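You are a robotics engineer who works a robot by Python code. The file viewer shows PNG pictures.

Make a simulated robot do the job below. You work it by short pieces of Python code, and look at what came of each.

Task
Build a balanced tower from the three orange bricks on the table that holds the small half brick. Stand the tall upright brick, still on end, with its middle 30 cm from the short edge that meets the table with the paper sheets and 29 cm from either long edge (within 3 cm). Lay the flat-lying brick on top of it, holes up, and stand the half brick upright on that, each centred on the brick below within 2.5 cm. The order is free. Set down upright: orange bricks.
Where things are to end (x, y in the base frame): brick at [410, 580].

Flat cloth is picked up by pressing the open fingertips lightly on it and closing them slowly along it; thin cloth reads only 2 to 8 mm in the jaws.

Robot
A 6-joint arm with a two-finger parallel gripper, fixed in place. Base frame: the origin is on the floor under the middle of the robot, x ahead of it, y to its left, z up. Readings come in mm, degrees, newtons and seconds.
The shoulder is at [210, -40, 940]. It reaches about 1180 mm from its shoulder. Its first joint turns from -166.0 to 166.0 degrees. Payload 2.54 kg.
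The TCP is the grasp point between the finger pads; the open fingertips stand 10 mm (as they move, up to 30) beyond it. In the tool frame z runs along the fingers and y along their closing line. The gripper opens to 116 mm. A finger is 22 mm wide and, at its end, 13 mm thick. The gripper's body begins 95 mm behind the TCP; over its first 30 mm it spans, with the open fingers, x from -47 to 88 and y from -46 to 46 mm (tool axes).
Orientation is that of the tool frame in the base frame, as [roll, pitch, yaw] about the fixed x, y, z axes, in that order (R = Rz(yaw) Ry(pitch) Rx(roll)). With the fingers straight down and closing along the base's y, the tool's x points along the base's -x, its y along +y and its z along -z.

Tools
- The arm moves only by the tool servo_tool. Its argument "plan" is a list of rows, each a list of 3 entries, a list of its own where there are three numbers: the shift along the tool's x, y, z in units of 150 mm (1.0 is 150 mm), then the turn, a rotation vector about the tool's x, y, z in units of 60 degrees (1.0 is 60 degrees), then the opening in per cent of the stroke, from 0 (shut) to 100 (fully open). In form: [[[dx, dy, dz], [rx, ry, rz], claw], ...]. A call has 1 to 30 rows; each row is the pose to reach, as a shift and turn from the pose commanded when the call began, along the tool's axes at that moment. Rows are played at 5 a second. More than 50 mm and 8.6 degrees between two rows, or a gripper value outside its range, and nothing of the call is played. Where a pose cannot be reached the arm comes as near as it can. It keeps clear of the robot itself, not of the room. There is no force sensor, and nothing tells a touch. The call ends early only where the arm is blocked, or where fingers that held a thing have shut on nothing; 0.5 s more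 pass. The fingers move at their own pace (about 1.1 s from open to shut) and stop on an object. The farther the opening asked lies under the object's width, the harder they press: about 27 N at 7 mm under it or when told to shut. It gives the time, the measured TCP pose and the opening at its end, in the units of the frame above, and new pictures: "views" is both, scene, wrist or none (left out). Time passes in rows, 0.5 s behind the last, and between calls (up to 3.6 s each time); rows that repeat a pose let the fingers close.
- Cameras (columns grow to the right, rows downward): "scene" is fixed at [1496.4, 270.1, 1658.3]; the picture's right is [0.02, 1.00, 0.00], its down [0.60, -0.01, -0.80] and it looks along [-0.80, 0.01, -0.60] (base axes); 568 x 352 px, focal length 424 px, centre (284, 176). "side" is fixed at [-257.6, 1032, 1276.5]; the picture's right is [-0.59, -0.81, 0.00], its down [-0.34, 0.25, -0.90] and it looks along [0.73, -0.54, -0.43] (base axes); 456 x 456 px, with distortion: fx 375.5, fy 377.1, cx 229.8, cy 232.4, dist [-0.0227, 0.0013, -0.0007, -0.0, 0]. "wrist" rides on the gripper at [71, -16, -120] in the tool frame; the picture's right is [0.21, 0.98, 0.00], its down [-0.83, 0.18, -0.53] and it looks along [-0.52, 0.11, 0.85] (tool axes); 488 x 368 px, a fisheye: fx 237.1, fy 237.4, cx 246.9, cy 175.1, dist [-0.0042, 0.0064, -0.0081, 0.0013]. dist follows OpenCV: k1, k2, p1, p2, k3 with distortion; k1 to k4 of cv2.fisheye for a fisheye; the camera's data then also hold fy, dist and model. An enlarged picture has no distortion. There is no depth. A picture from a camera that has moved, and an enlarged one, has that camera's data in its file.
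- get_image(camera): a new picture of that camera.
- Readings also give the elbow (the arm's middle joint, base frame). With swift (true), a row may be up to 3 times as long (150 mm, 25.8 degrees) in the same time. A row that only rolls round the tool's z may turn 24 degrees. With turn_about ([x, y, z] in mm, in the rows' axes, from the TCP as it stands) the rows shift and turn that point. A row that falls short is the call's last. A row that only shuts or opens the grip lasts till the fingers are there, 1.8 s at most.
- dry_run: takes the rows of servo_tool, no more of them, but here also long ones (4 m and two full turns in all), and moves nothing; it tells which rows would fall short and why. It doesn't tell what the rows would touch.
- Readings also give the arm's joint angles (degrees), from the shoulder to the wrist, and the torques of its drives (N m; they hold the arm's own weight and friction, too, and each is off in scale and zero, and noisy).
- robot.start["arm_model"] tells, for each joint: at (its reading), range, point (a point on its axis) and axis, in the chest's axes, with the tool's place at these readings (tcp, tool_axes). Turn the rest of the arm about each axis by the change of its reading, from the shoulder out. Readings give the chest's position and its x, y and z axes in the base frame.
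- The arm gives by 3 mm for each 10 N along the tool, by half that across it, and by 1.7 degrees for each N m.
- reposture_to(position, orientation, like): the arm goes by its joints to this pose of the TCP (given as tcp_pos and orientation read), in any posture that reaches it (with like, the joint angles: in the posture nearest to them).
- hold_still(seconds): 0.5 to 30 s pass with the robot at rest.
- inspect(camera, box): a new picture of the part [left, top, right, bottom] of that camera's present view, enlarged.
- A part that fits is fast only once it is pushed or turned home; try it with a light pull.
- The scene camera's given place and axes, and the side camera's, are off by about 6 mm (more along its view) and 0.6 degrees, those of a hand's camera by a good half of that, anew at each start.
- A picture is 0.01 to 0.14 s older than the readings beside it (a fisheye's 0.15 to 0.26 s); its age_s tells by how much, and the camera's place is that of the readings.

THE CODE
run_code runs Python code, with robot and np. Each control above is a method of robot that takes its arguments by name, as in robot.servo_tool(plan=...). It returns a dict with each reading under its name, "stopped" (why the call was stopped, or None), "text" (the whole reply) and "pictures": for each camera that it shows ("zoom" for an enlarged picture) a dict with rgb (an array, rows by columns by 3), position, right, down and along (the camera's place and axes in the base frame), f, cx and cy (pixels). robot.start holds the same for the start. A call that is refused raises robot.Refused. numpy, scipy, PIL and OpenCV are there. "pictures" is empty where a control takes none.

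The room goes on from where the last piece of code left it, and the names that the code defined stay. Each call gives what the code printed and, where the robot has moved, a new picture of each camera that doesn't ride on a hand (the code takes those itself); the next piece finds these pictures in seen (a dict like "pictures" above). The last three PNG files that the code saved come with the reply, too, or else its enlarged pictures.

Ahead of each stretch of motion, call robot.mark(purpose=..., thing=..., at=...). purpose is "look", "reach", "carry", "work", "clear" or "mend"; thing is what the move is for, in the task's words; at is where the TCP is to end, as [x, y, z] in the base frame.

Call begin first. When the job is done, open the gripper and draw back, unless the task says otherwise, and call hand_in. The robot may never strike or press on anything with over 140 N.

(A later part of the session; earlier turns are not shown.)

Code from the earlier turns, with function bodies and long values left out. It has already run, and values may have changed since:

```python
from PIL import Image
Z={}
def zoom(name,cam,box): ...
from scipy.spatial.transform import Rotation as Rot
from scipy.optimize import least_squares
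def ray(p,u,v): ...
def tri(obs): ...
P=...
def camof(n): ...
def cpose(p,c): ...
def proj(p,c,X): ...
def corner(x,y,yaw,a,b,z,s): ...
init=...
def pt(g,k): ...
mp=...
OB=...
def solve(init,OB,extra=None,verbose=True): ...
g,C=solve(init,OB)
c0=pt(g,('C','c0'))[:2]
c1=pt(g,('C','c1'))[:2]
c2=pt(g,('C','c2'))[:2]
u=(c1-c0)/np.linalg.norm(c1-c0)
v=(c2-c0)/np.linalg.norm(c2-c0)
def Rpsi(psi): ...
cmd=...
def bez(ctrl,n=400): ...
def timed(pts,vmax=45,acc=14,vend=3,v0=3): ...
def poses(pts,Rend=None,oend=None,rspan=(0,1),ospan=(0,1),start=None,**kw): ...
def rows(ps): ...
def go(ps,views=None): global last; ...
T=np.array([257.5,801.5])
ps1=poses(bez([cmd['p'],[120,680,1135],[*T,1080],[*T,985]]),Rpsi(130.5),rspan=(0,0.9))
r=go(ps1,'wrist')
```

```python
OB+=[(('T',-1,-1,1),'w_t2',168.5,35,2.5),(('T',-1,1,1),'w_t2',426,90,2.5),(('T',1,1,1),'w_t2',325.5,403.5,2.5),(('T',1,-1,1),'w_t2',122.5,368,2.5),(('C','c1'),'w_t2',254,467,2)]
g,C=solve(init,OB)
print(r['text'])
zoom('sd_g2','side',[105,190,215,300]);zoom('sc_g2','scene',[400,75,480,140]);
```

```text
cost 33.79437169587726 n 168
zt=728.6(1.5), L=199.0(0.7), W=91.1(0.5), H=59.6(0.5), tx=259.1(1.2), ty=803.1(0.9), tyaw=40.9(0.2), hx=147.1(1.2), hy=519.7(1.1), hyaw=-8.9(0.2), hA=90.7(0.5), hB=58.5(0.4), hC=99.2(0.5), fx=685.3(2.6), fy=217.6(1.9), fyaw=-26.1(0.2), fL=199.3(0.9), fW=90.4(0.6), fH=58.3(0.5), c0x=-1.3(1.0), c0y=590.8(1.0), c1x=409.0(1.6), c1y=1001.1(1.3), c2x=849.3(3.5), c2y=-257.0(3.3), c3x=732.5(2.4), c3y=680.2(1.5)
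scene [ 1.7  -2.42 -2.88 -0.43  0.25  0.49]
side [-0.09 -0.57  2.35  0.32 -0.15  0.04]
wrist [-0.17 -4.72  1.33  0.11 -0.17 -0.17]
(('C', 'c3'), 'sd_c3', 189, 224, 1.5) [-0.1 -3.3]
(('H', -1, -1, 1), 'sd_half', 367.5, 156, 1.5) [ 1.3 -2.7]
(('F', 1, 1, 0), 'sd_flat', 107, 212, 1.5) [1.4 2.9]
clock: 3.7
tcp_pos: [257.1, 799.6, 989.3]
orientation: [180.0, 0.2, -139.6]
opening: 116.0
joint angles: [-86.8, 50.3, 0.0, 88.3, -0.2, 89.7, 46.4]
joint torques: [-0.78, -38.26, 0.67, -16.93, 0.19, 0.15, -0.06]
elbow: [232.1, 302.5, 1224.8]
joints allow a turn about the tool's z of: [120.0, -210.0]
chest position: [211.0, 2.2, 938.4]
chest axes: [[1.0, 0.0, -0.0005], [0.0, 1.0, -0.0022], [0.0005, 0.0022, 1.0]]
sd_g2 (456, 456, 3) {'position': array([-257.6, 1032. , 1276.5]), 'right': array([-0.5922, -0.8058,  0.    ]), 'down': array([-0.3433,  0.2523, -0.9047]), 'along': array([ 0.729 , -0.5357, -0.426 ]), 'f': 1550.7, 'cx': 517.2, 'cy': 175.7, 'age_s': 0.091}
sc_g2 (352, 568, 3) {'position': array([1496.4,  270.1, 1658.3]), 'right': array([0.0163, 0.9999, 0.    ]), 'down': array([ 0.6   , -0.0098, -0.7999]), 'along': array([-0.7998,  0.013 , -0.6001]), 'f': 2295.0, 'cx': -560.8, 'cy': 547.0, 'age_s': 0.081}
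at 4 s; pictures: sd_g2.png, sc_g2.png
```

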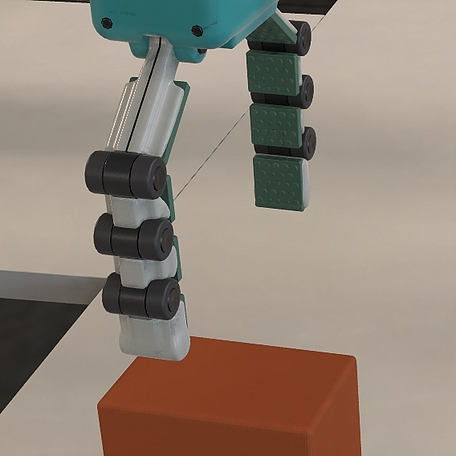

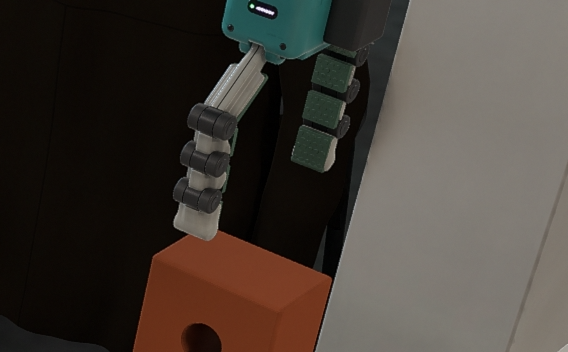

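```python
cmd['p']=np.array([256.8,799.4,990.0])
G=np.array([258.8,802.6,912.0])
robot.mark(purpose='reach',thing='tall upright brick',at=G.tolist())
ps=poses(bez([cmd['p'],[G[0],G[1],950],G]),Rpsi(130.8),oend=72,vmax=30,acc=10)
ps.append(dict(ps[-1],o=0.0))
r=go(ps,'wrist')
Image.fromarray(r['pictures']['wrist']['rgb']).resize((976,736),Image.LANCZOS).save('w.png')
zoom('sd_g3','side',[85,235,245,395]);zoom('sc_g3','scene',[380,90,480,190]);
```

```text
rows 7 max step 20.0 mm 0.1 deg
cmd [258.8 802.6 912. ] [ 180.     0.  -139.2]
{'stopped': None, 'clock': 6.5, 'tcp_pos': [258.9, 802.8, 911.5], 'orientation': [-179.9, 0.1, -139.2], 'opening': 59.1, 'joint angles': [-86.8, 52.0, 0.0, 98.0, -0.3, 90.0, 45.9], 'joint torques': [-1.07, -36.92, 0.18, -15.6, 0.57, 0.71, -0.18]}
sd_g3 (456, 456, 3) {'position': array([-257.6, 1032. , 1276.5]), 'right': array([-0.5922, -0.8058,  0.    ]), 'down': array([-0.3433,  0.2523, -0.9047]), 'along': array([ 0.729 , -0.5357, -0.426 ]), 'f': 1062.2, 'cx': 412.8, 'cy': -6.8, 'age_s': 0.073}
sc_g3 (352, 568, 3) {'position': array([1496.4,  270.1, 1658.3]), 'right': array([0.0163, 0.9999, 0.    ]), 'down': array([ 0.6   , -0.0098, -0.7999]), 'along': array([-0.7998,  0.013 , -0.6001]), 'f': 1491.7, 'cx': -229.9, 'cy': 302.7, 'age_s': 0.063}
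at 7 s; pictures: scene, side, w.png, sd_g3.png, sc_g3.png
```

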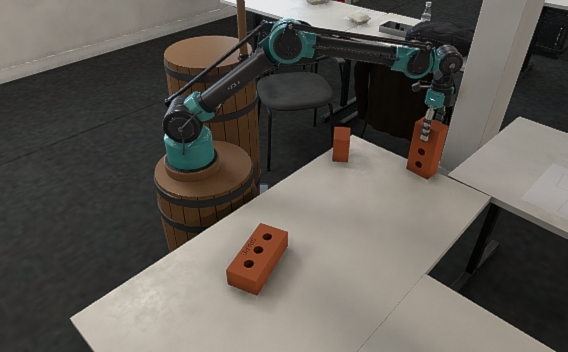

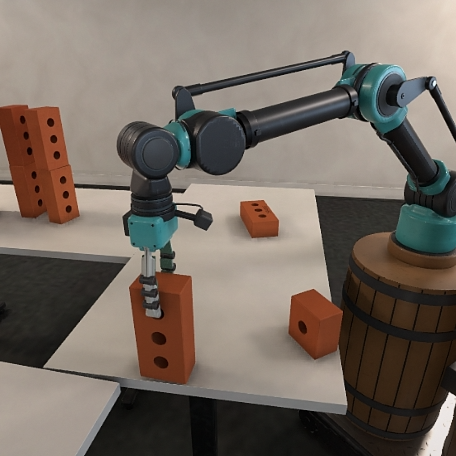

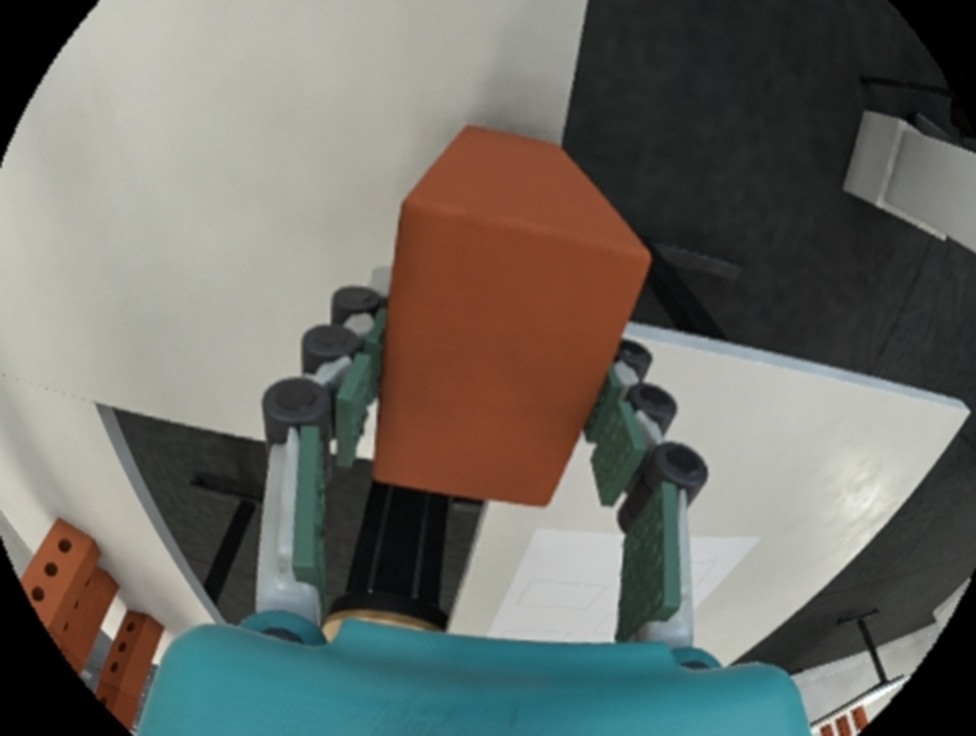

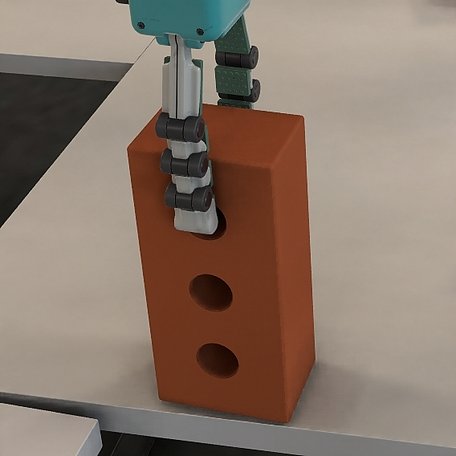

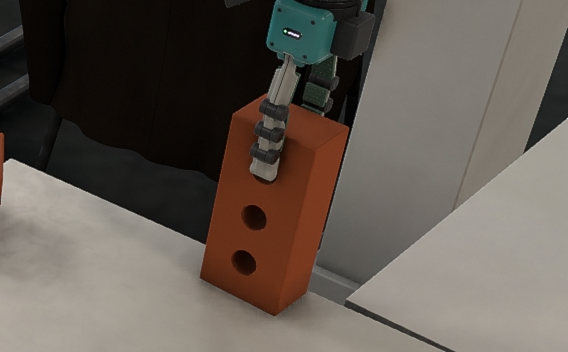

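```python
w_before=r['pictures']['wrist']['rgb'].copy()
PSI=85
D=np.array([412.0,581.0,912.0])
robot.mark(purpose='carry',thing='tall upright brick',at=D.tolist())
up=lambda p,h:np.array(p,float)+[0,0,h]
ps=poses(bez([G,up(G,45),up(G,70),up(D,80),up(D,55),up(D,18)]),Rpsi(PSI),rspan=(0.1,0.9),vmax=34,acc=8)
r=go(ps,'wrist')
Image.fromarray(np.hstack([w_before,r['pictures']['wrist']['rgb']])).resize((1464,552),Image.LANCZOS).save('w.png')
zoom('sd_g4','side',[150,190,280,320]);zoom('sc_g4','scene',[330,120,440,230]);
```

```text
rows 14 max step 31.7 mm 5.6 deg
cmd [412. 581. 930.] [180.   0. 175.]
{'stopped': 'stopped in row 10: the held thing left the tool; the commanded pose is now the measured one', 'clock': 9.2, 'tcp_pos': [371.0, 641.9, 973.6], 'orientation': [179.9, 0.1, -173.6], 'opening': 0.1, 'joint angles': [-76.8, 29.3, 0.0, 105.9, -0.1, 89.7, 70.4], 'joint torques': [-0.14, -28.57, 1.17, -16.77, 0.25, 0.35, -0.14]}
clock: 9.2
tcp_pos: [371.0, 641.9, 973.6]
orientation: [179.9, 0.1, -173.6]
opening: 0.1
joint angles: [-76.8, 29.3, 0.0, 105.9, -0.1, 89.7, 70.4]
joint torques: [-0.14, -28.57, 1.17, -16.77, 0.25, 0.35, -0.14]
elbow: [258.6, 171.1, 1327.3]
joints allow a turn about the tool's z of: [100.0, -240.0]
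chest position: [210.1, 1.1, 940.0]
chest axes: [[1.0, -0.0002, -0.0006], [0.0002, 1.0, -0.0017], [0.0006, 0.0017, 1.0]]
stopped in row 10: the held thing left the tool; the commanded pose is now the measured one
sd_g4 (456, 456, 3) {'position': array([-257.6, 1032. , 1276.5]), 'right': array([-0.5922, -0.8058,  0.    ]), 'down': array([-0.3433,  0.2523, -0.9047]), 'along': array([ 0.729 , -0.5357, -0.426 ]), 'f': 1314.1, 'cx': 279.9, 'cy': 148.7, 'age_s': 0.091}
sc_g4 (352, 568, 3) {'position': array([1496.4,  270.1, 1658.3]), 'right': array([0.0163, 0.9999, 0.    ]), 'down': array([ 0.6   , -0.0098, -0.7999]), 'along': array([-0.7998,  0.013 , -0.6001]), 'f': 1356.1, 'cx': -39.2, 'cy': 179.2, 'age_s': 0.082}
at 9 s; pictures: scene, side, w.png, sd_g4.png, sc_g4.png
```

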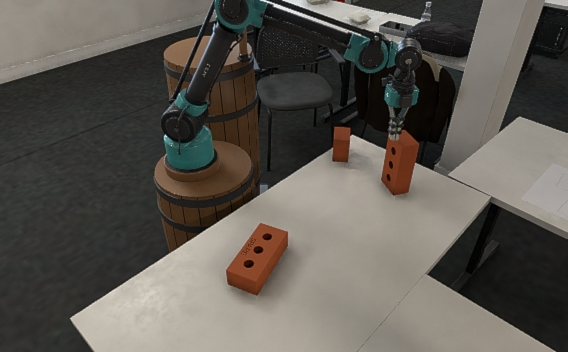

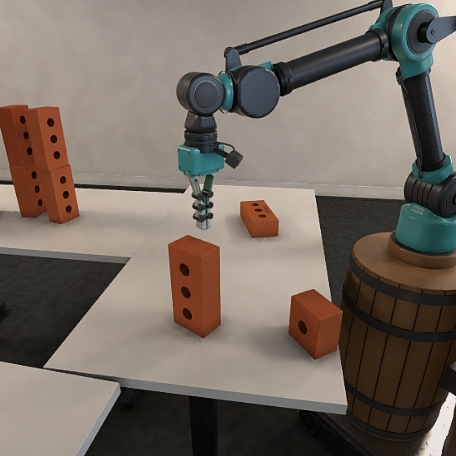

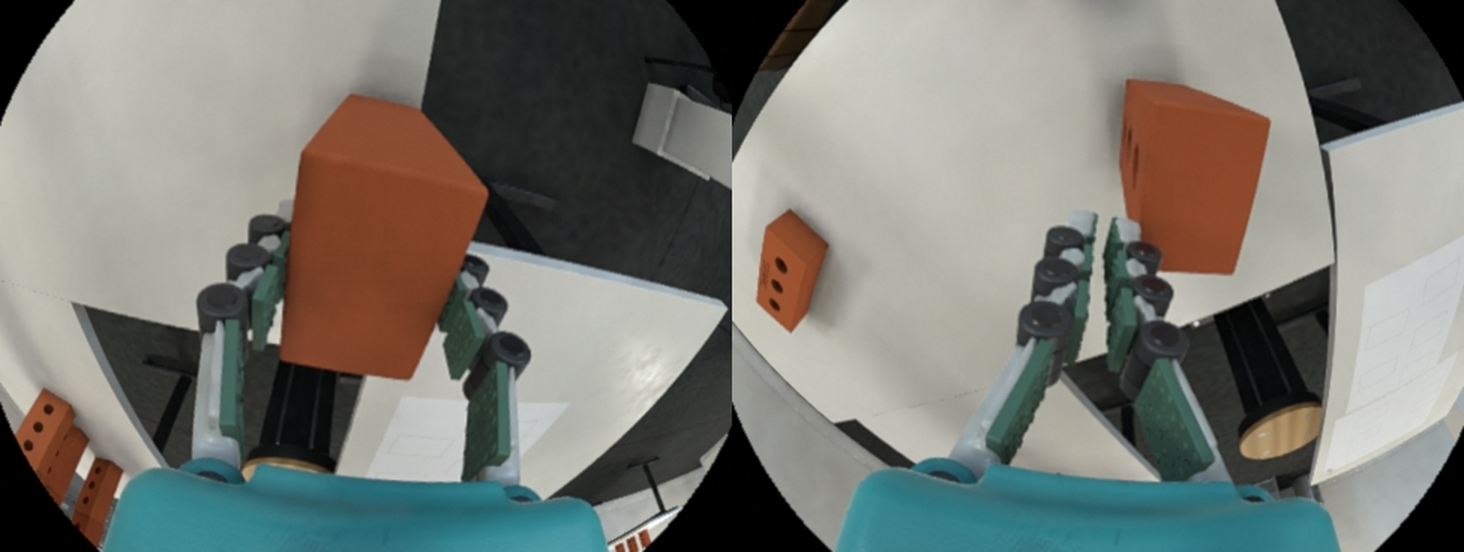

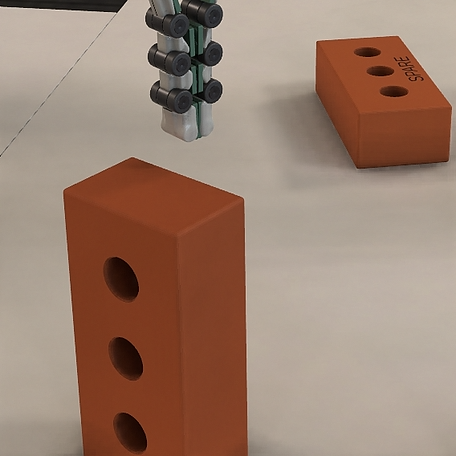

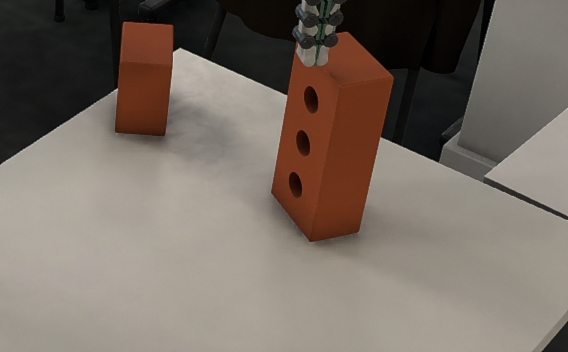

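```python
cmd['p']=np.array(r['tcp_pos'],float);cmd['R']=Rot.from_euler('xyz',r['orientation'],degrees=True);cmd['o']=0.0
zoom('sd_t5','side',[140,228,255,343]);zoom('sc_t5','scene',[360,122,440,202]);zoom('w_t5','wrist',[240,45,385,190]);
def tcp_from_cam(p,R): return np.array(p['position'])-R.apply([71,-16,-120])
print(tcp_from_cam(Z['w_t5'],cmd['R']))
for i,q in enumerate(ps): print(i+1,q['p'].round(1),q['R'].as_euler('xyz',degrees=True)[2].round(1))
```

```text
sd_t5 (456, 456, 3) {'position': array([-257.6, 1032. , 1276.5]), 'right': array([-0.5922, -0.8058,  0.    ]), 'down': array([-0.3433,  0.2523, -0.9047]), 'along': array([ 0.729 , -0.5357, -0.426 ]), 'f': 1483.9, 'cx': 356.0, 'cy': 18.0, 'age_s': 0.091}
sc_t5 (352, 568, 3) {'position': array([1496.4,  270.1, 1658.3]), 'right': array([0.0163, 0.9999, 0.    ]), 'down': array([ 0.6   , -0.0098, -0.7999]), 'along': array([-0.7998,  0.013 , -0.6001]), 'f': 1864.7, 'cx': -226.4, 'cy': 237.6, 'age_s': 0.082}
w_t5 (488, 488, 3) {'position': array([ 301.4,  618.6, 1094.4]), 'right': array([-0.3224,  0.9466,  0.003 ]), 'down': array([0.7993, 0.2705, 0.5366]), 'along': array([ 0.5071,  0.1754, -0.8438]), 'f': 622.2, 'cx': 20.1, 'cy': 441.7, 'age_s': 0.224}
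[370.35865402 642.6460193  974.55220907]
1 [258.8 802.6 918.3] -139.2
2 [259.9 801.  931.3] -139.2
3 [266.4 791.6 947.5] -140.5
4 [280.  771.9 959.9] -145.3
5 [297.4 746.7 967.8] -150.9
6 [315.2 721.  972.4] -156.5
7 [333.2 695.  974.9] -162.1
8 [351.2 668.9 975.5] -167.7
9 [369.2 642.9 974.2] -173.3
10 [387.  617.2 970.1] -178.9
11 [401.7 595.9 962. ] 176.3
12 [410.2 583.6 949. ] 175.0
13 [411.9 581.1 936.3] 175.0
14 [412. 581. 930.] 175.0
at 9 s; pictures: sd_t5.png, sc_t5.png, w_t5.png
```

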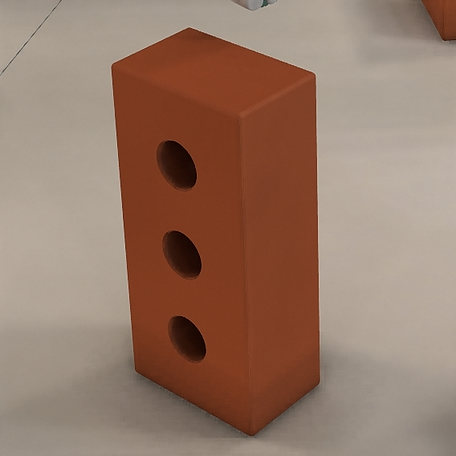

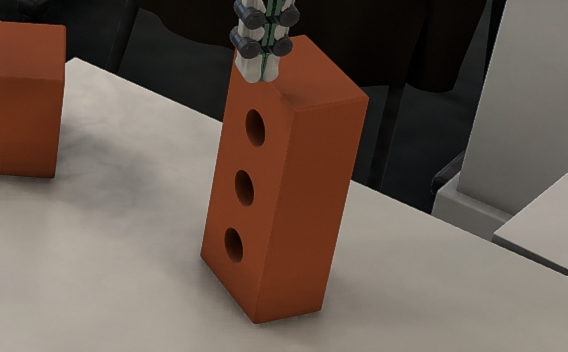

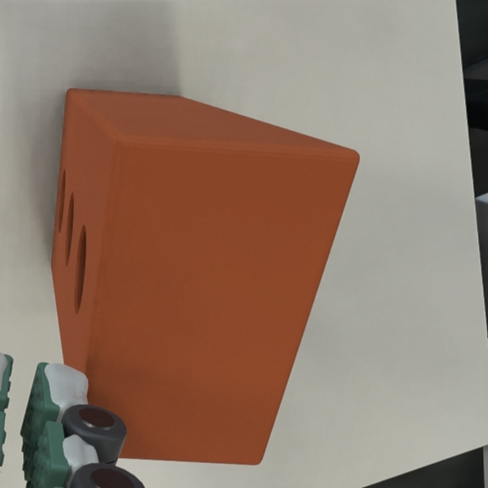

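```python
_pt=pt
def pt(g,k):
    if k[0] in('T2','T3','T4'): 
        n=k[0];return corner(g[n+'x'],g[n+'y'],g[n+'yaw'],g['W'],g['H'],g['zt']+g['L']*k[3],k[1:3])
    return _pt(g,k)
init.update(T2x=335,T2y=692,T2yaw=15)
OB+=[(('T2',-1,-1,1),'sd_t5',316,72,1.5),(('T2',1,-1,1),'sd_t5',189,26.5,1.5),(('T2',1,1,1),'sd_t5',111,65,1.5),(('T2',-1,1,1),'sd_t5',240,115,2),(('T2',1,1,0),'sd_t5',135,370,1.5),(('T2',-1,1,0),'sd_t5',251,437,1.5),(('T2',-1,-1,0),'sd_t5',320,383,1.5),
(('T2',-1,1,1),'sc_t5',304,34.5,1.5),(('T2',1,1,1),'sc_t5',369,97,1.5),(('T2',1,-1,1),'sc_t5',294,108,2),(('T2',-1,-1,0),'sc_t5',200.5,257,1.5),(('T2',1,-1,0),'sc_t5',254,324,1.5),(('T2',1,1,0),'sc_t5',321.5,311,1.5),
(('T2',-1,-1,1),'w_t5',116,139,3),(('T2',-1,1,1),'w_t5',361.5,152,3),(('T2',1,1,1),'w_t5',262,465,3),(('T2',-1,-1,0),'w_t5',66.5,88,2.5),(('T2',-1,1,0),'w_t5',180,96,2.5)]
g,C=solve(init,OB)
# hole heights on the near face
o,R=cpose(Z['sd_t5'],C['side']);p=Z['sd_t5'];t=np.radians(g['T2yaw']);n=np.array([-np.sin(t),np.cos(t),0]);x0=pt(g,('T2',0,1,1))
for u,v in[(176.5,164.5),(182,254.5),(187,339),(174,141),(179,188)]:
    d=R@[(u-p['cx'])/p['f'],(v-p['cy'])/p['f'],1];X=o+d*((x0-o)@n)/(d@n);print((X-x0).round(1))
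zoom('sd_f','side',[165,160,241,236]);zoom('sc_f','scene',[365,85,435,143]);zoom('w_f','wrist',[165,135,325,325]);
```

```text
cost 39.71724963965389 n 204
zt=729.3(1.3), L=198.8(0.5), W=90.7(0.4), H=59.1(0.4), tx=258.9(0.9), ty=803.0(0.8), tyaw=40.9(0.2), hx=147.1(0.9), hy=520.1(0.9), hyaw=-8.9(0.2), hA=90.5(0.5), hB=58.4(0.4), hC=99.0(0.5), fx=684.7(1.8), fy=218.6(1.5), fyaw=-26.1(0.2), fL=199.1(0.9), fW=90.3(0.5), fH=58.1(0.5), c0x=-1.1(0.8), c0y=590.9(0.9), c1x=408.5(1.2), c1y=1000.8(1.2), c2x=848.7(2.6), c2y=-255.3(2.6), c3x=731.9(1.7), c3y=680.5(1.4), T2x=344.0(0.9), T2y=684.8(0.9), T2yaw=15.5(0.3)
scene [ 3.3  -2.36 -1.23 -0.4   0.22  0.48]
side [ 0.25 -0.75  3.06  0.32 -0.17  0.03]
wrist [-0.26 -4.89  1.79  0.06 -0.14 -0.18]
(('C', 'c3'), 'sd_c3', 189, 224, 1.5) [-0.2 -3.5]
(('H', -1, -1, 1), 'sd_half', 367.5, 156, 1.5) [ 1.3 -2.7]
(('F', 1, 1, 0), 'sd_flat', 107, 212, 1.5) [1.4 2.8]
[  0.3   0.1 -43.9]
[  0.3   0.1 -99.3]
[ 4.000e-01  1.000e-01 -1.545e+02]
[  1.1   0.3 -30.2]
[ -0.5  -0.1 -57.7]
sd_f (456, 456, 3) {'position': array([-257.6, 1032. , 1276.5]), 'right': array([-0.5922, -0.8058,  0.    ]), 'down': array([-0.3433,  0.2523, -0.9047]), 'along': array([ 0.729 , -0.5357, -0.426 ]), 'f': 2251.7, 'cx': 388.9, 'cy': 433.6, 'age_s': 0.091}
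sc_f (352, 568, 3) {'position': array([1496.4,  270.1, 1658.3]), 'right': array([0.0163, 0.9999, 0.    ]), 'down': array([ 0.6   , -0.0098, -0.7999]), 'along': array([-0.7998,  0.013 , -0.6001]), 'f': 2571.9, 'cx': -420.0, 'cy': 552.3, 'age_s': 0.082}
w_f (488, 488, 3) {'position': array([ 301.4,  618.6, 1094.4]), 'right': array([-0.3224,  0.9466,  0.003 ]), 'down': array([0.7993, 0.2705, 0.5366]), 'along': array([ 0.5071,  0.1754, -0.8438]), 'f': 514.5, 'cx': 249.3, 'cy': 91.4, 'age_s': 0.224}
at 9 s; pictures: sd_f.png, sc_f.png, w_f.png
```

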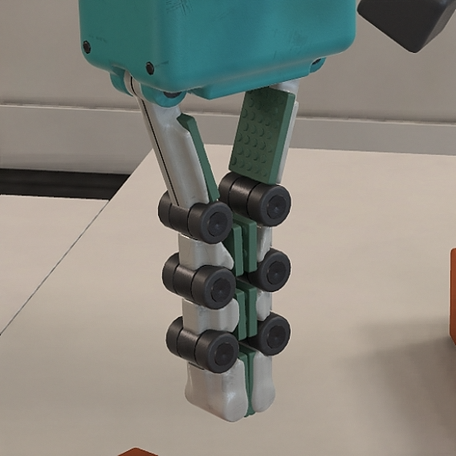

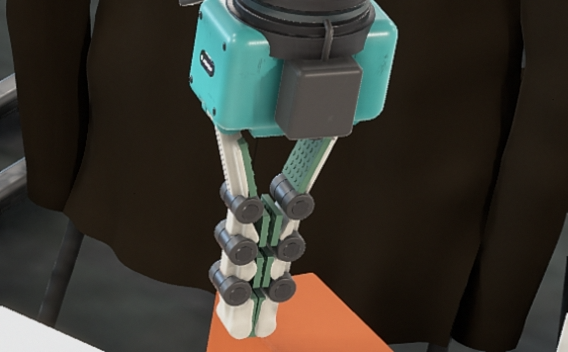

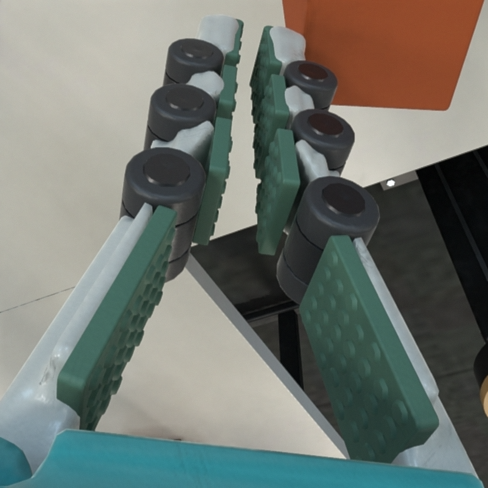

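```python
cmd['p']=np.array([370.7,642.3,974.1])
G2=np.array([344.0,684.8,873.0])
robot.mark(purpose='mend',thing='tall upright brick',at=G2.tolist())
ps=poses(bez([cmd['p'],[350,675,976],[G2[0],G2[1],970]]),Rpsi(105.5),vmax=20,acc=8)
for q in ps:q['o']=80.0
r=go(ps)
assert r['opening']>78 and not r['stopped'] and np.linalg.norm(np.array(r['tcp_pos'])-cmd['p'])<4
ps=poses(bez([cmd['p'],G2]),vmax=30,acc=10)
ps.append(dict(ps[-1],o=0.0))
r=go(ps,'wrist')
w_before=r['pictures']['wrist']['rgb'].copy()
Image.fromarray(w_before).resize((976,736),Image.LANCZOS).save('w.png')
zoom('sd_g6','side',[130,200,270,340]);zoom('sc_g6','scene',[355,110,445,200]);
```

```text
rows 5 max step 16.2 mm 2.9 deg
cmd [344.  684.8 970. ] [ 180.     0.  -164.5]
{'stopped': None, 'clock': 10.6, 'tcp_pos': [344.2, 684.6, 968.9], 'orientation': [-179.8, 0.0, -164.5], 'opening': 92.4, 'joint angles': [-79.6, 34.2, 0.0, 103.5, -0.2, 90.0, 64.1], 'joint torques': [-0.51, -31.37, 0.48, -16.47, 0.3, 0.11, -0.19]}
rows 7 max step 25.0 mm 0.0 deg
cmd [344.  684.8 873. ] [ 180.     0.  -164.5]
{'stopped': None, 'clock': 13.4, 'tcp_pos': [342.3, 683.0, 872.7], 'orientation': [180.0, -0.1, -164.4], 'opening': 59.5, 'joint angles': [-79.7, 38.5, 0.0, 115.5, -0.1, 89.9, 64.2], 'joint torques': [-0.85, -31.0, -0.04, -15.17, 0.28, 0.48, -0.24]}
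sd_g6 (456, 456, 3) {'position': array([-257.6, 1032. , 1276.5]), 'right': array([-0.5922, -0.8058,  0.    ]), 'down': array([-0.3433,  0.2523, -0.9047]), 'along': array([ 0.729 , -0.5357, -0.426 ]), 'f': 1218.8, 'cx': 325.0, 'cy': 105.7, 'age_s': 0.086}
sc_g6 (352, 568, 3) {'position': array([1496.4,  270.1, 1658.3]), 'right': array([0.0163, 0.9999, 0.    ]), 'down': array([ 0.6   , -0.0098, -0.7999]), 'along': array([-0.7998,  0.013 , -0.6001]), 'f': 1657.5, 'cx': -169.7, 'cy': 258.1, 'age_s': 0.076}
at 13 s; pictures: scene, side, w.png, sd_g6.png, sc_g6.png
```

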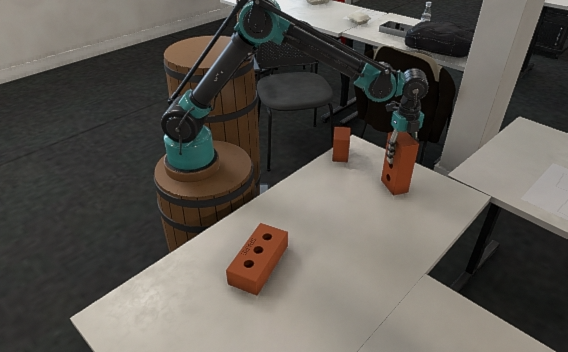

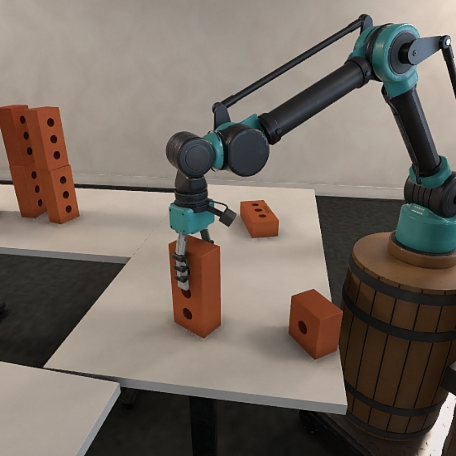

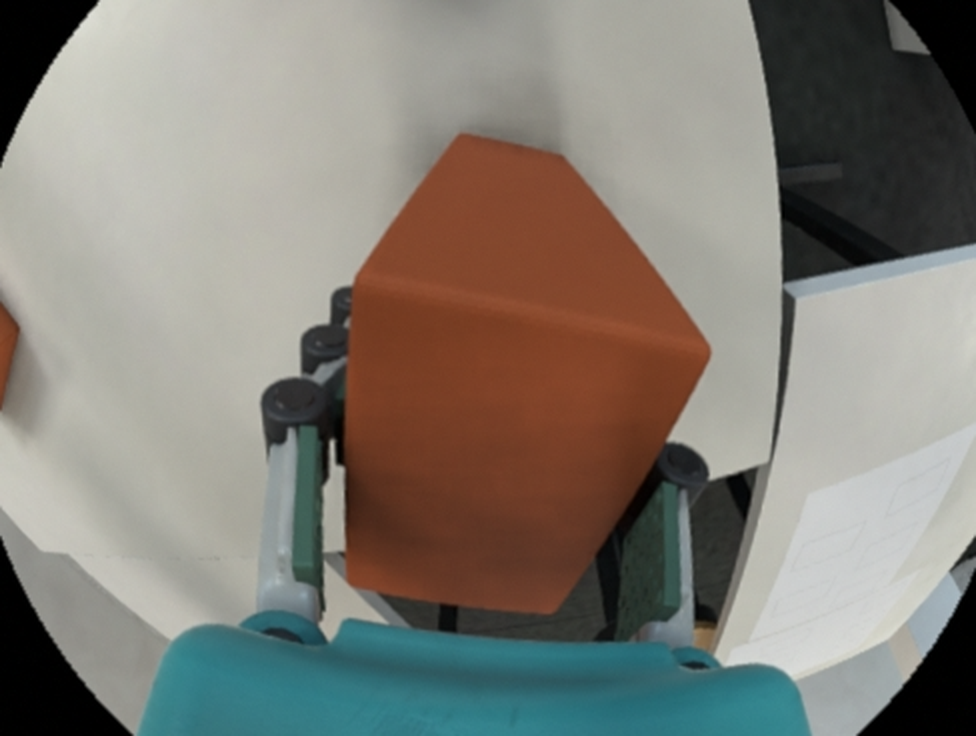

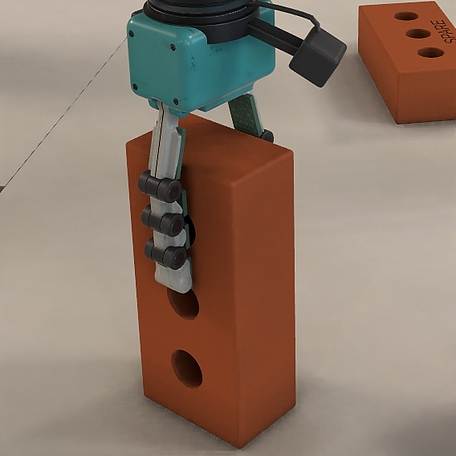

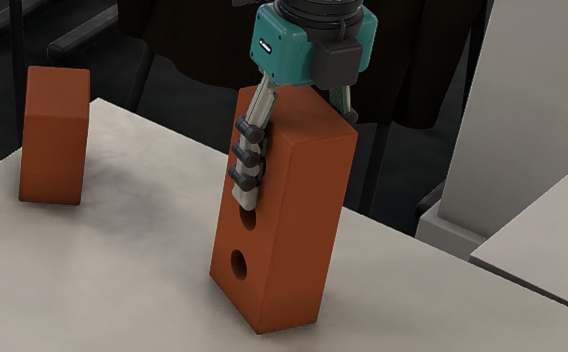

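```python
wz0=zoom('w_a','wrist',[165,55,365,255])['rgb']
D=np.array([412.0,581.0,873.0])
robot.mark(purpose='carry',thing='tall upright brick',at=D.tolist())
r=go(poses(bez([G2,up(G2,22)]),vmax=8,acc=3,v0=2,vend=2),'wrist')
w1=r['pictures']['wrist']['rgb'].copy()
wz1=zoom('w_b','wrist',[165,55,365,255])['rgb']
zoom('sd_g7','side',[130,200,270,340])
Image.fromarray(np.hstack([w_before,w1])).resize((1464,552),Image.LANCZOS).save('w.png')
Image.fromarray(np.hstack([wz0,wz1])).save('wz.png')
print(tcp_from_cam(Z['w_a'],cmd['R']),tcp_from_cam(Z['w_b'],cmd['R']))
```

```text
w_a (488, 488, 3) {'position': array([276.7, 651.1, 993.9]), 'right': array([-0.4656,  0.885 , -0.0016]), 'down': array([0.7481, 0.3946, 0.5334]), 'along': array([ 0.4727,  0.2471, -0.8459]), 'f': 487.6, 'cx': 193.3, 'cy': 299.6, 'age_s': 0.218}
rows 5 max step 6.5 mm 0.0 deg
cmd [344.  684.8 895. ] [ 180.     0.  -164.5]
{'stopped': None, 'clock': 14.7, 'tcp_pos': [343.4, 683.7, 893.3], 'orientation': [180.0, -0.1, -164.5], 'opening': 59.5, 'joint angles': [-79.6, 37.4, 0.0, 112.8, 0.0, 89.9, 64.1], 'joint torques': [-0.34, -32.64, 0.61, -15.77, 0.14, 0.42, -0.13]}
w_b (488, 488, 3) {'position': array([ 279.2,  650.8, 1015.3]), 'right': array([-4.667e-01,  8.843e-01, -5.000e-04]), 'down': array([0.748 , 0.395 , 0.5334]), 'along': array([ 0.4719,  0.2486, -0.8459]), 'f': 487.6, 'cx': 193.3, 'cy': 299.6, 'age_s': 0.221}
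sd_g7 (456, 456, 3) {'position': array([-257.6, 1032. , 1276.5]), 'right': array([-0.5922, -0.8058,  0.    ]), 'down': array([-0.3433,  0.2523, -0.9047]), 'along': array([ 0.729 , -0.5357, -0.426 ]), 'f': 1218.8, 'cx': 325.0, 'cy': 105.7, 'age_s': 0.088}
[340.84194816 685.49201195 873.9       ] [343.34194816 685.19201195 895.3       ]
at 15 s; pictures: scene, side, sd_g7.png, w.png, wz.png
```

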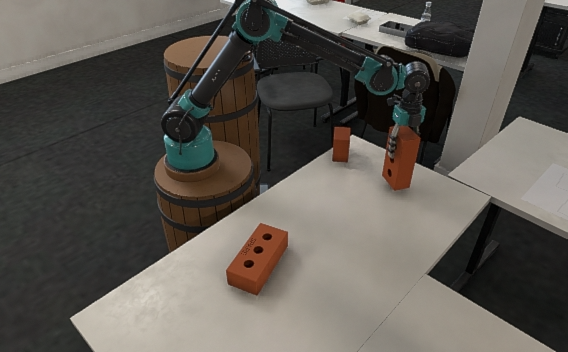

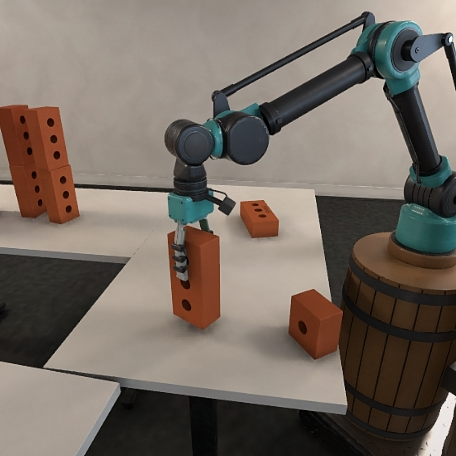

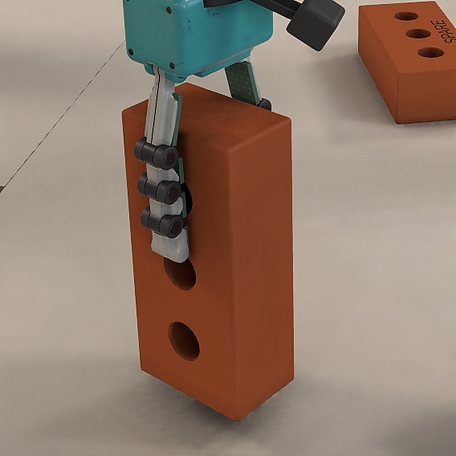

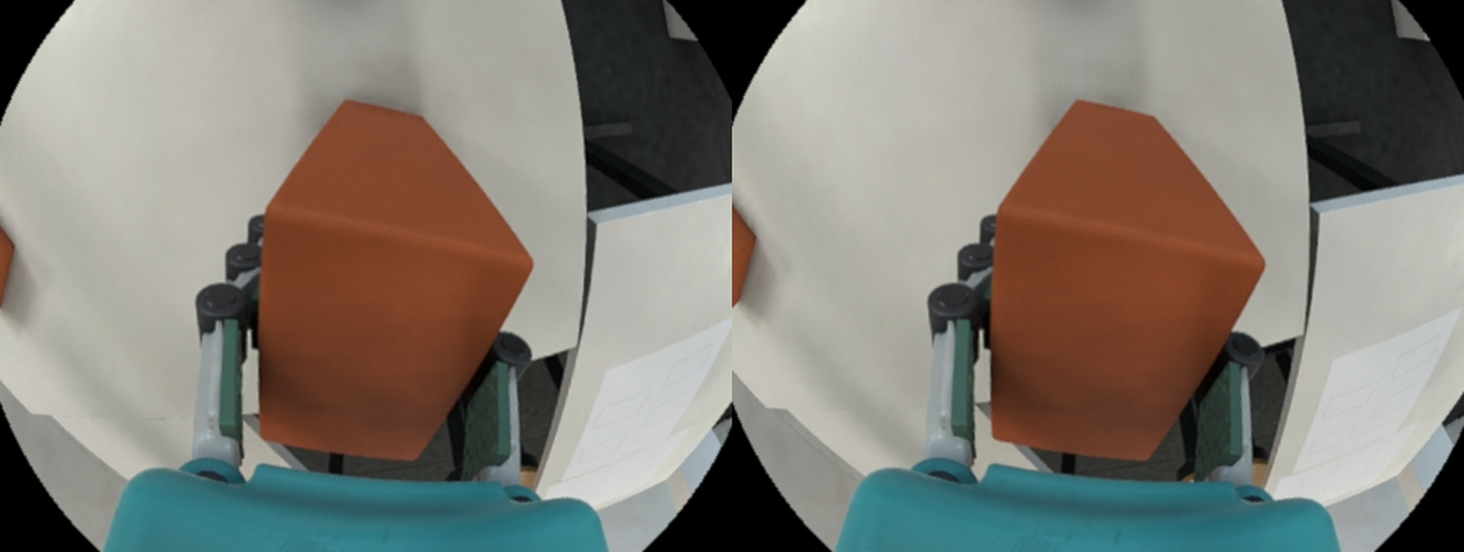

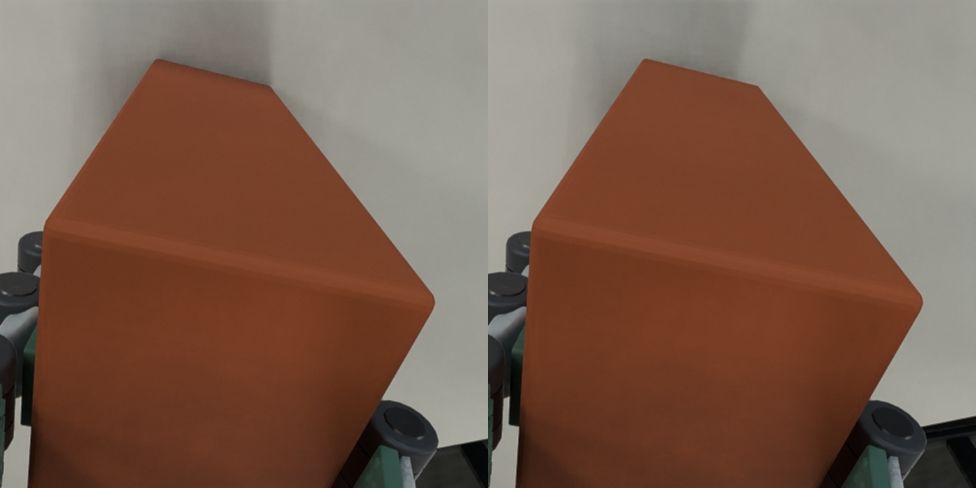

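```python
D=np.array([412.5,581.0,872.5])
ps=poses(bez([cmd['p'],up((cmd['p']+up(D,22))/2,6),up(D,30),up(D,22),D]),Rpsi(PSI),rspan=(0,0.85),vmax=24,acc=6,vend=1.5)
r=go(ps,'wrist')
Image.fromarray(np.hstack([w_before,r['pictures']['wrist']['rgb']])).resize((1464,552),Image.LANCZOS).save('w.png')
zoom('sd_t8','side',[158,192,278,312]);zoom('sc_t8','scene',[330,130,420,215]);
```

```text
rows 10 max step 22.0 mm 3.8 deg
cmd [412.5 581.  872.5] [-180.    0.  175.]
{'stopped': None, 'clock': 17.0, 'tcp_pos': [413.1, 581.2, 871.6], 'orientation': [-179.9, -0.2, 175.1], 'opening': 59.5, 'joint angles': [-71.9, 29.2, 0.0, 122.1, 0.1, 90.0, 76.9], 'joint torques': [0.09, -27.31, 1.07, -13.45, -0.21, 0.27, -0.15]}
sd_t8 (456, 456, 3) {'position': array([-257.6, 1032. , 1276.5]), 'right': array([-0.5922, -0.8058,  0.    ]), 'down': array([-0.3433,  0.2523, -0.9047]), 'along': array([ 0.729 , -0.5357, -0.426 ]), 'f': 1423.6, 'cx': 272.8, 'cy': 153.6, 'age_s': 0.076}
sc_t8 (352, 568, 3) {'position': array([1496.4,  270.1, 1658.3]), 'right': array([0.0163, 0.9999, 0.    ]), 'down': array([ 0.6   , -0.0098, -0.7999]), 'along': array([-0.7998,  0.013 , -0.6001]), 'f': 1755.0, 'cx': -92.8, 'cy': 190.5, 'age_s': 0.066}
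at 17 s; pictures: scene, side, w.png, sd_t8.png, sc_t8.png
```

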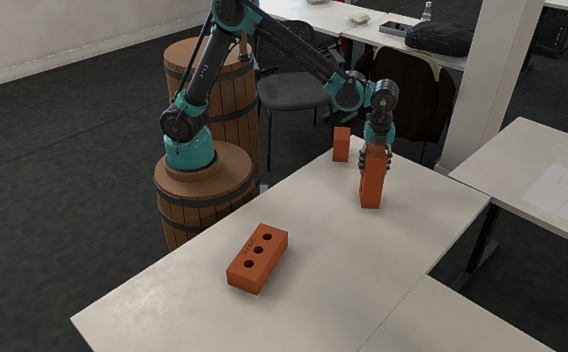

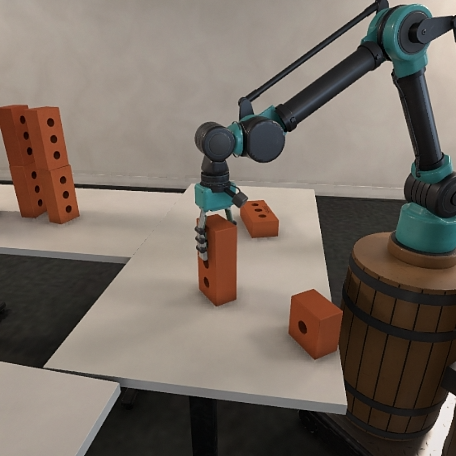

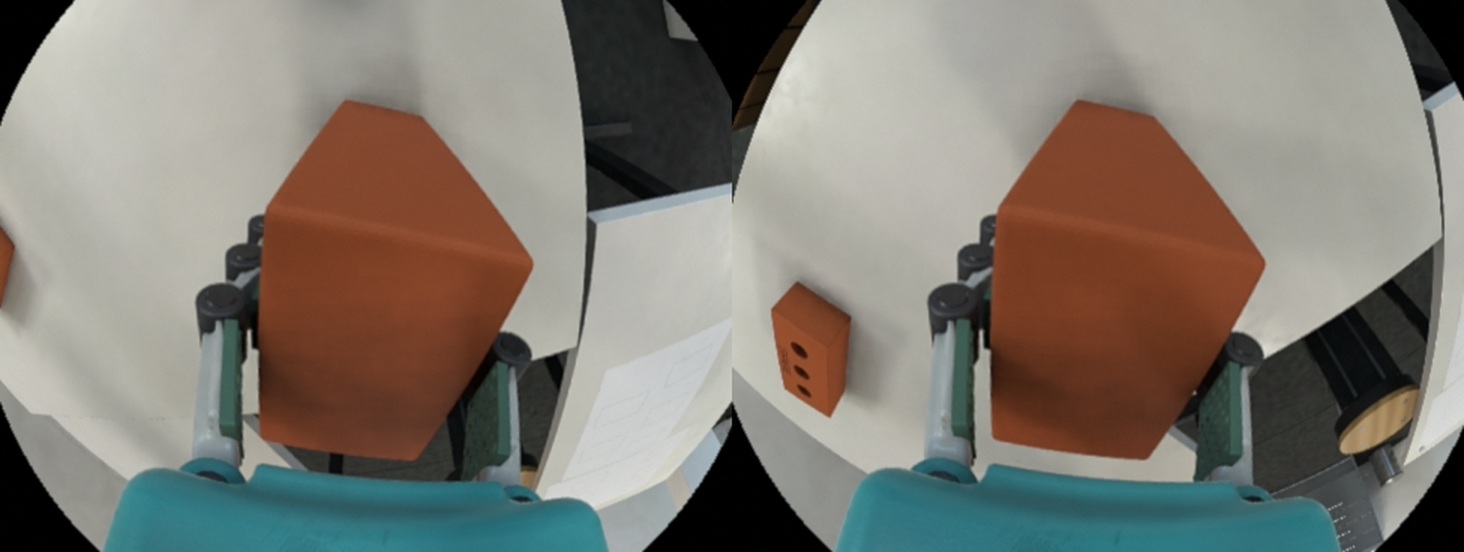

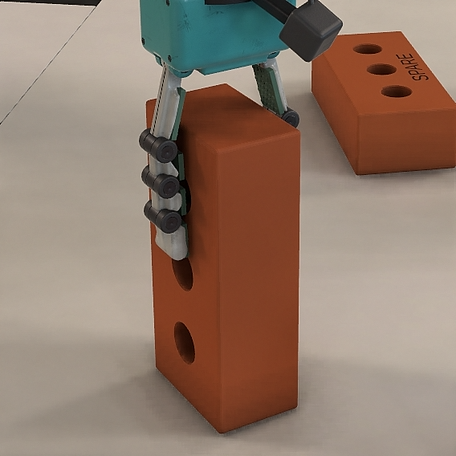

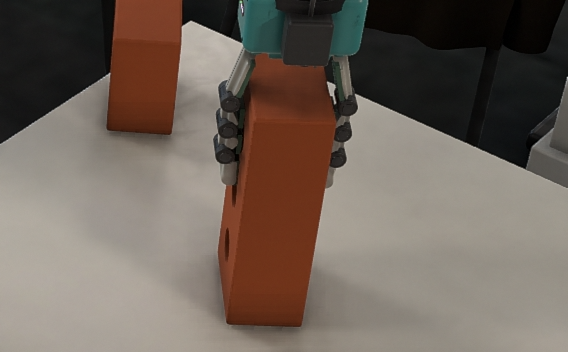

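```python
F=np.array([684.5,218.6,762.0])
A=up(D,100)
robot.mark(purpose='clear',thing='tall upright brick',at=A.tolist())
st=dict(cmd,o=100.0)
r=go([st]+poses(bez([D,A]),start=st,vmax=35,acc=12,vend=12))
assert not r['stopped'] and r['opening']>110
robot.mark(purpose='reach',thing='flat-lying brick',at=F.tolist())
ps=poses(bez([A,[480,490,1010],[F[0],F[1],980],[F[0],F[1],832]]),Rpsi(63.9),rspan=(0.1,0.9),vmax=45,acc=14,v0=8)
r=go(ps,'wrist')
Image.fromarray(r['pictures']['wrist']['rgb']).resize((976,736),Image.LANCZOS).save('w.png')
zoom('w_f9','wrist',[140,0,370,230]);zoom('sd_t9','side',[166,207,270,311]);
```

```text
rows 6 max step 29.2 mm 0.0 deg
cmd [412.5 581.  972.5] [-180.    0.  175.]
{'stopped': None, 'clock': 19.7, 'tcp_pos': [412.6, 582.2, 970.7], 'orientation': [-180.0, -0.3, 175.1], 'opening': 115.9, 'joint angles': [-71.9, 23.8, 0.0, 109.2, 0.2, 89.9, 76.9], 'joint torques': [-0.82, -25.6, 0.88, -16.11, 0.07, 0.33, -0.13]}
rows 15 max step 42.2 mm 2.1 deg
cmd [684.5 218.6 832. ] [180.    0.  153.9]
{'stopped': None, 'clock': 23.1, 'tcp_pos': [683.7, 217.5, 831.4], 'orientation': [179.9, -0.1, 154.1], 'opening': 115.9, 'joint angles': [-28.5, 20.8, 0.0, 134.7, 0.1, 90.0, 54.5], 'joint torques': [-0.57, -22.3, -0.33, -13.68, 0.24, 0.35, -0.07]}
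w_f9 (488, 488, 3) {'position': array([613. , 235.3, 954.2]), 'right': array([ 0.2362,  0.9717, -0.0013]), 'down': array([ 0.8231, -0.1995,  0.5316]), 'along': array([ 0.5164, -0.1267, -0.847 ]), 'f': 362.5, 'cx': 222.4, 'cy': 385.1, 'age_s': 0.237}
sd_t9 (456, 456, 3) {'position': array([-257.6, 1032. , 1276.5]), 'right': array([-0.5922, -0.8058,  0.    ]), 'down': array([-0.3433,  0.2523, -0.9047]), 'along': array([ 0.729 , -0.5357, -0.426 ]), 'f': 1643.2, 'cx': 279.8, 'cy': 111.6, 'age_s': 0.071}
at 23 s; pictures: scene, side, w.png, w_f9.png, sd_t9.png
```

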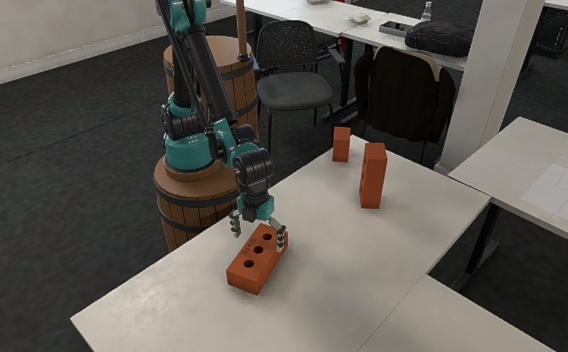

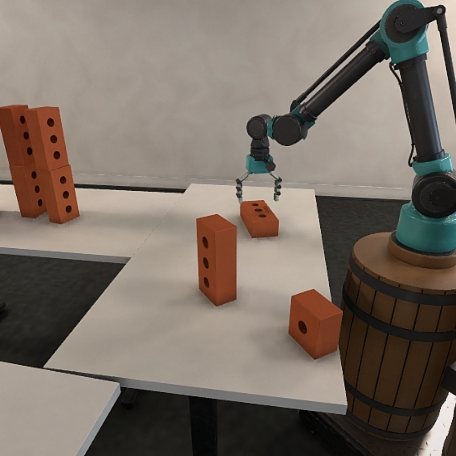

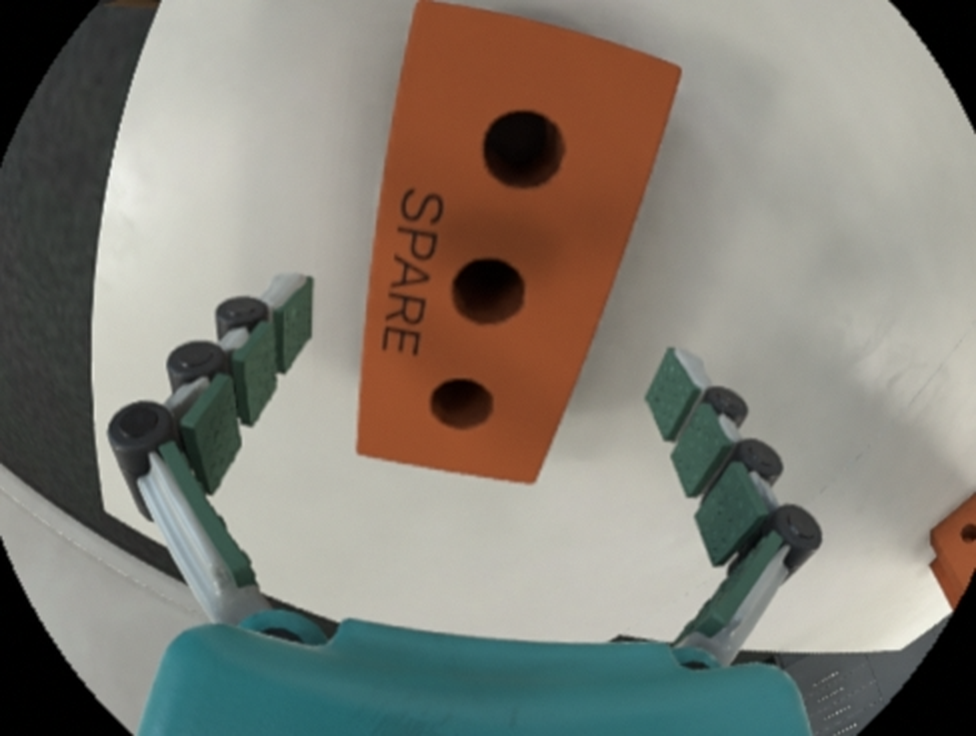

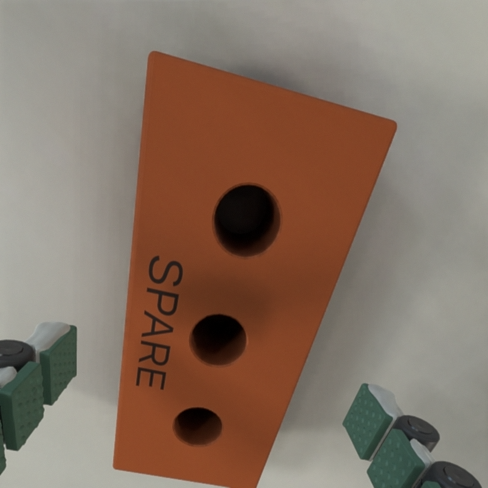

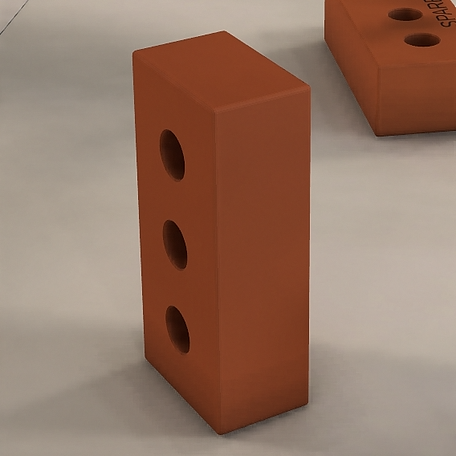

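```python
init.update(T3x=412,T3y=581,T3yaw=-5)
OB+=[(('F',-1,-1,1),'w_f9',149.5,50,2.5),(('F',-1,1,1),'w_f9',398.5,121.5,2.5),(('F',1,-1,1),'w_f9',113,468,2),(('F',0,0,1),'w_f9',218,340.5,2),
(('T3',-1,-1,1),'sd_t9',311,86,1.5),(('T3',1,-1,1),'sd_t9',224,30,1.5),(('T3',1,1,1),'sd_t9',132,51.5,1.5),(('T3',-1,1,1),'sd_t9',214,110,2),(('T3',1,1,0),'sd_t9',145,357,1.5),(('T3',-1,1,0),'sd_t9',220,436,1.5),(('T3',-1,-1,0),'sd_t9',308,403,1.5),
(('T3',1,-1,0),'sc_t8',226,324,1.5),(('T3',1,1,0),'sc_t8',302,327,1.5),(('T3',1,-1,1),'sc_t8',253,120,2),(('T3',1,1,1),'sc_t8',335.5,122,2)]
g,C=solve(init,OB)
```

```text
cost 47.1600773162186 n 234
zt=728.8(1.1), L=198.9(0.4), W=90.6(0.3), H=58.9(0.3), tx=258.3(0.8), ty=802.0(0.8), tyaw=40.7(0.2), hx=145.6(0.6), hy=519.4(0.7), hyaw=-9.0(0.2), hA=90.5(0.4), hB=58.4(0.4), hC=99.1(0.4), fx=682.0(0.8), fy=216.0(1.0), fyaw=-26.2(0.1), fL=198.9(0.8), fW=90.5(0.5), fH=58.0(0.5), c0x=-2.3(0.7), c0y=590.6(0.8), c1x=408.5(1.1), c1y=999.3(1.0), c2x=844.7(1.5), c2y=-258.9(1.9), c3x=730.8(1.1), c3y=678.1(1.1), T2x=342.8(0.7), T2y=683.9(0.8), T2yaw=15.3(0.3), T3x=412.7(0.8), T3y=580.0(0.9), T3yaw=-4.9(0.4)
scene [-0.   -3.8  -0.18 -0.41  0.29  0.63]
side [-0.92 -0.55  2.89  0.3   0.03  0.08]
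wrist [-0.11 -6.14  1.51  0.08 -0.23 -0.04]
(('C', 'c3'), 'sd_c3', 189, 224, 1.5) [-0.7 -3.8]
(('H', -1, -1, 1), 'sd_half', 367.5, 156, 1.5) [ 1.3 -2.7]
(('F', 1, 1, 0), 'sd_flat', 107, 212, 1.5) [1.2 2.6]
at 23 s; pictures: none, as the robot has not moved
```

```python
F=np.array([682.3,216.4,762.0])
robot.mark(purpose='reach',thing='flat-lying brick',at=F.tolist())
ps=poses(bez([cmd['p'],up(F,40),F]),Rpsi(63.7),vmax=28,acc=10)
ps.append(dict(ps[-1],o=0.0))
r=go(ps,'wrist')
w_before=r['pictures']['wrist']['rgb'].copy()
Image.fromarray(w_before).resize((976,736),Image.LANCZOS).save('w.png')
zoom('sd_g10','side',[215,155,305,245]);zoom('sc_g10','scene',[205,200,310,305]);
```

```text
rows 6 max step 23.0 mm 0.1 deg
cmd [682.3 216.4 762. ] [180.    0.  153.7]
{'stopped': None, 'clock': 25.9, 'tcp_pos': [681.5, 215.3, 761.3], 'orientation': [179.8, 0.0, 153.7], 'opening': 92.1, 'joint angles': [-28.4, 28.3, 0.0, 145.4, 0.1, 89.9, 54.7], 'joint torques': [-0.59, -22.44, 0.75, -11.24, 0.16, 0.09, -0.03]}
sd_g10 (456, 456, 3) {'position': array([-257.6, 1032. , 1276.5]), 'right': array([-0.5922, -0.8058,  0.    ]), 'down': array([-0.3433,  0.2523, -0.9047]), 'along': array([ 0.729 , -0.5357, -0.426 ]), 'f': 1899.9, 'cx': 74.9, 'cy': 391.4, 'age_s': 0.076}
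sc_g10 (352, 568, 3) {'position': array([1496.4,  270.1, 1658.3]), 'right': array([0.0163, 0.9999, 0.    ]), 'down': array([ 0.6   , -0.0098, -0.7999]), 'along': array([-0.7998,  0.013 , -0.6001]), 'f': 1420.7, 'cx': 372.8, 'cy': -80.5, 'age_s': 0.067}
at 26 s; pictures: scene, side, w.png, sd_g10.png, sc_g10.png
```

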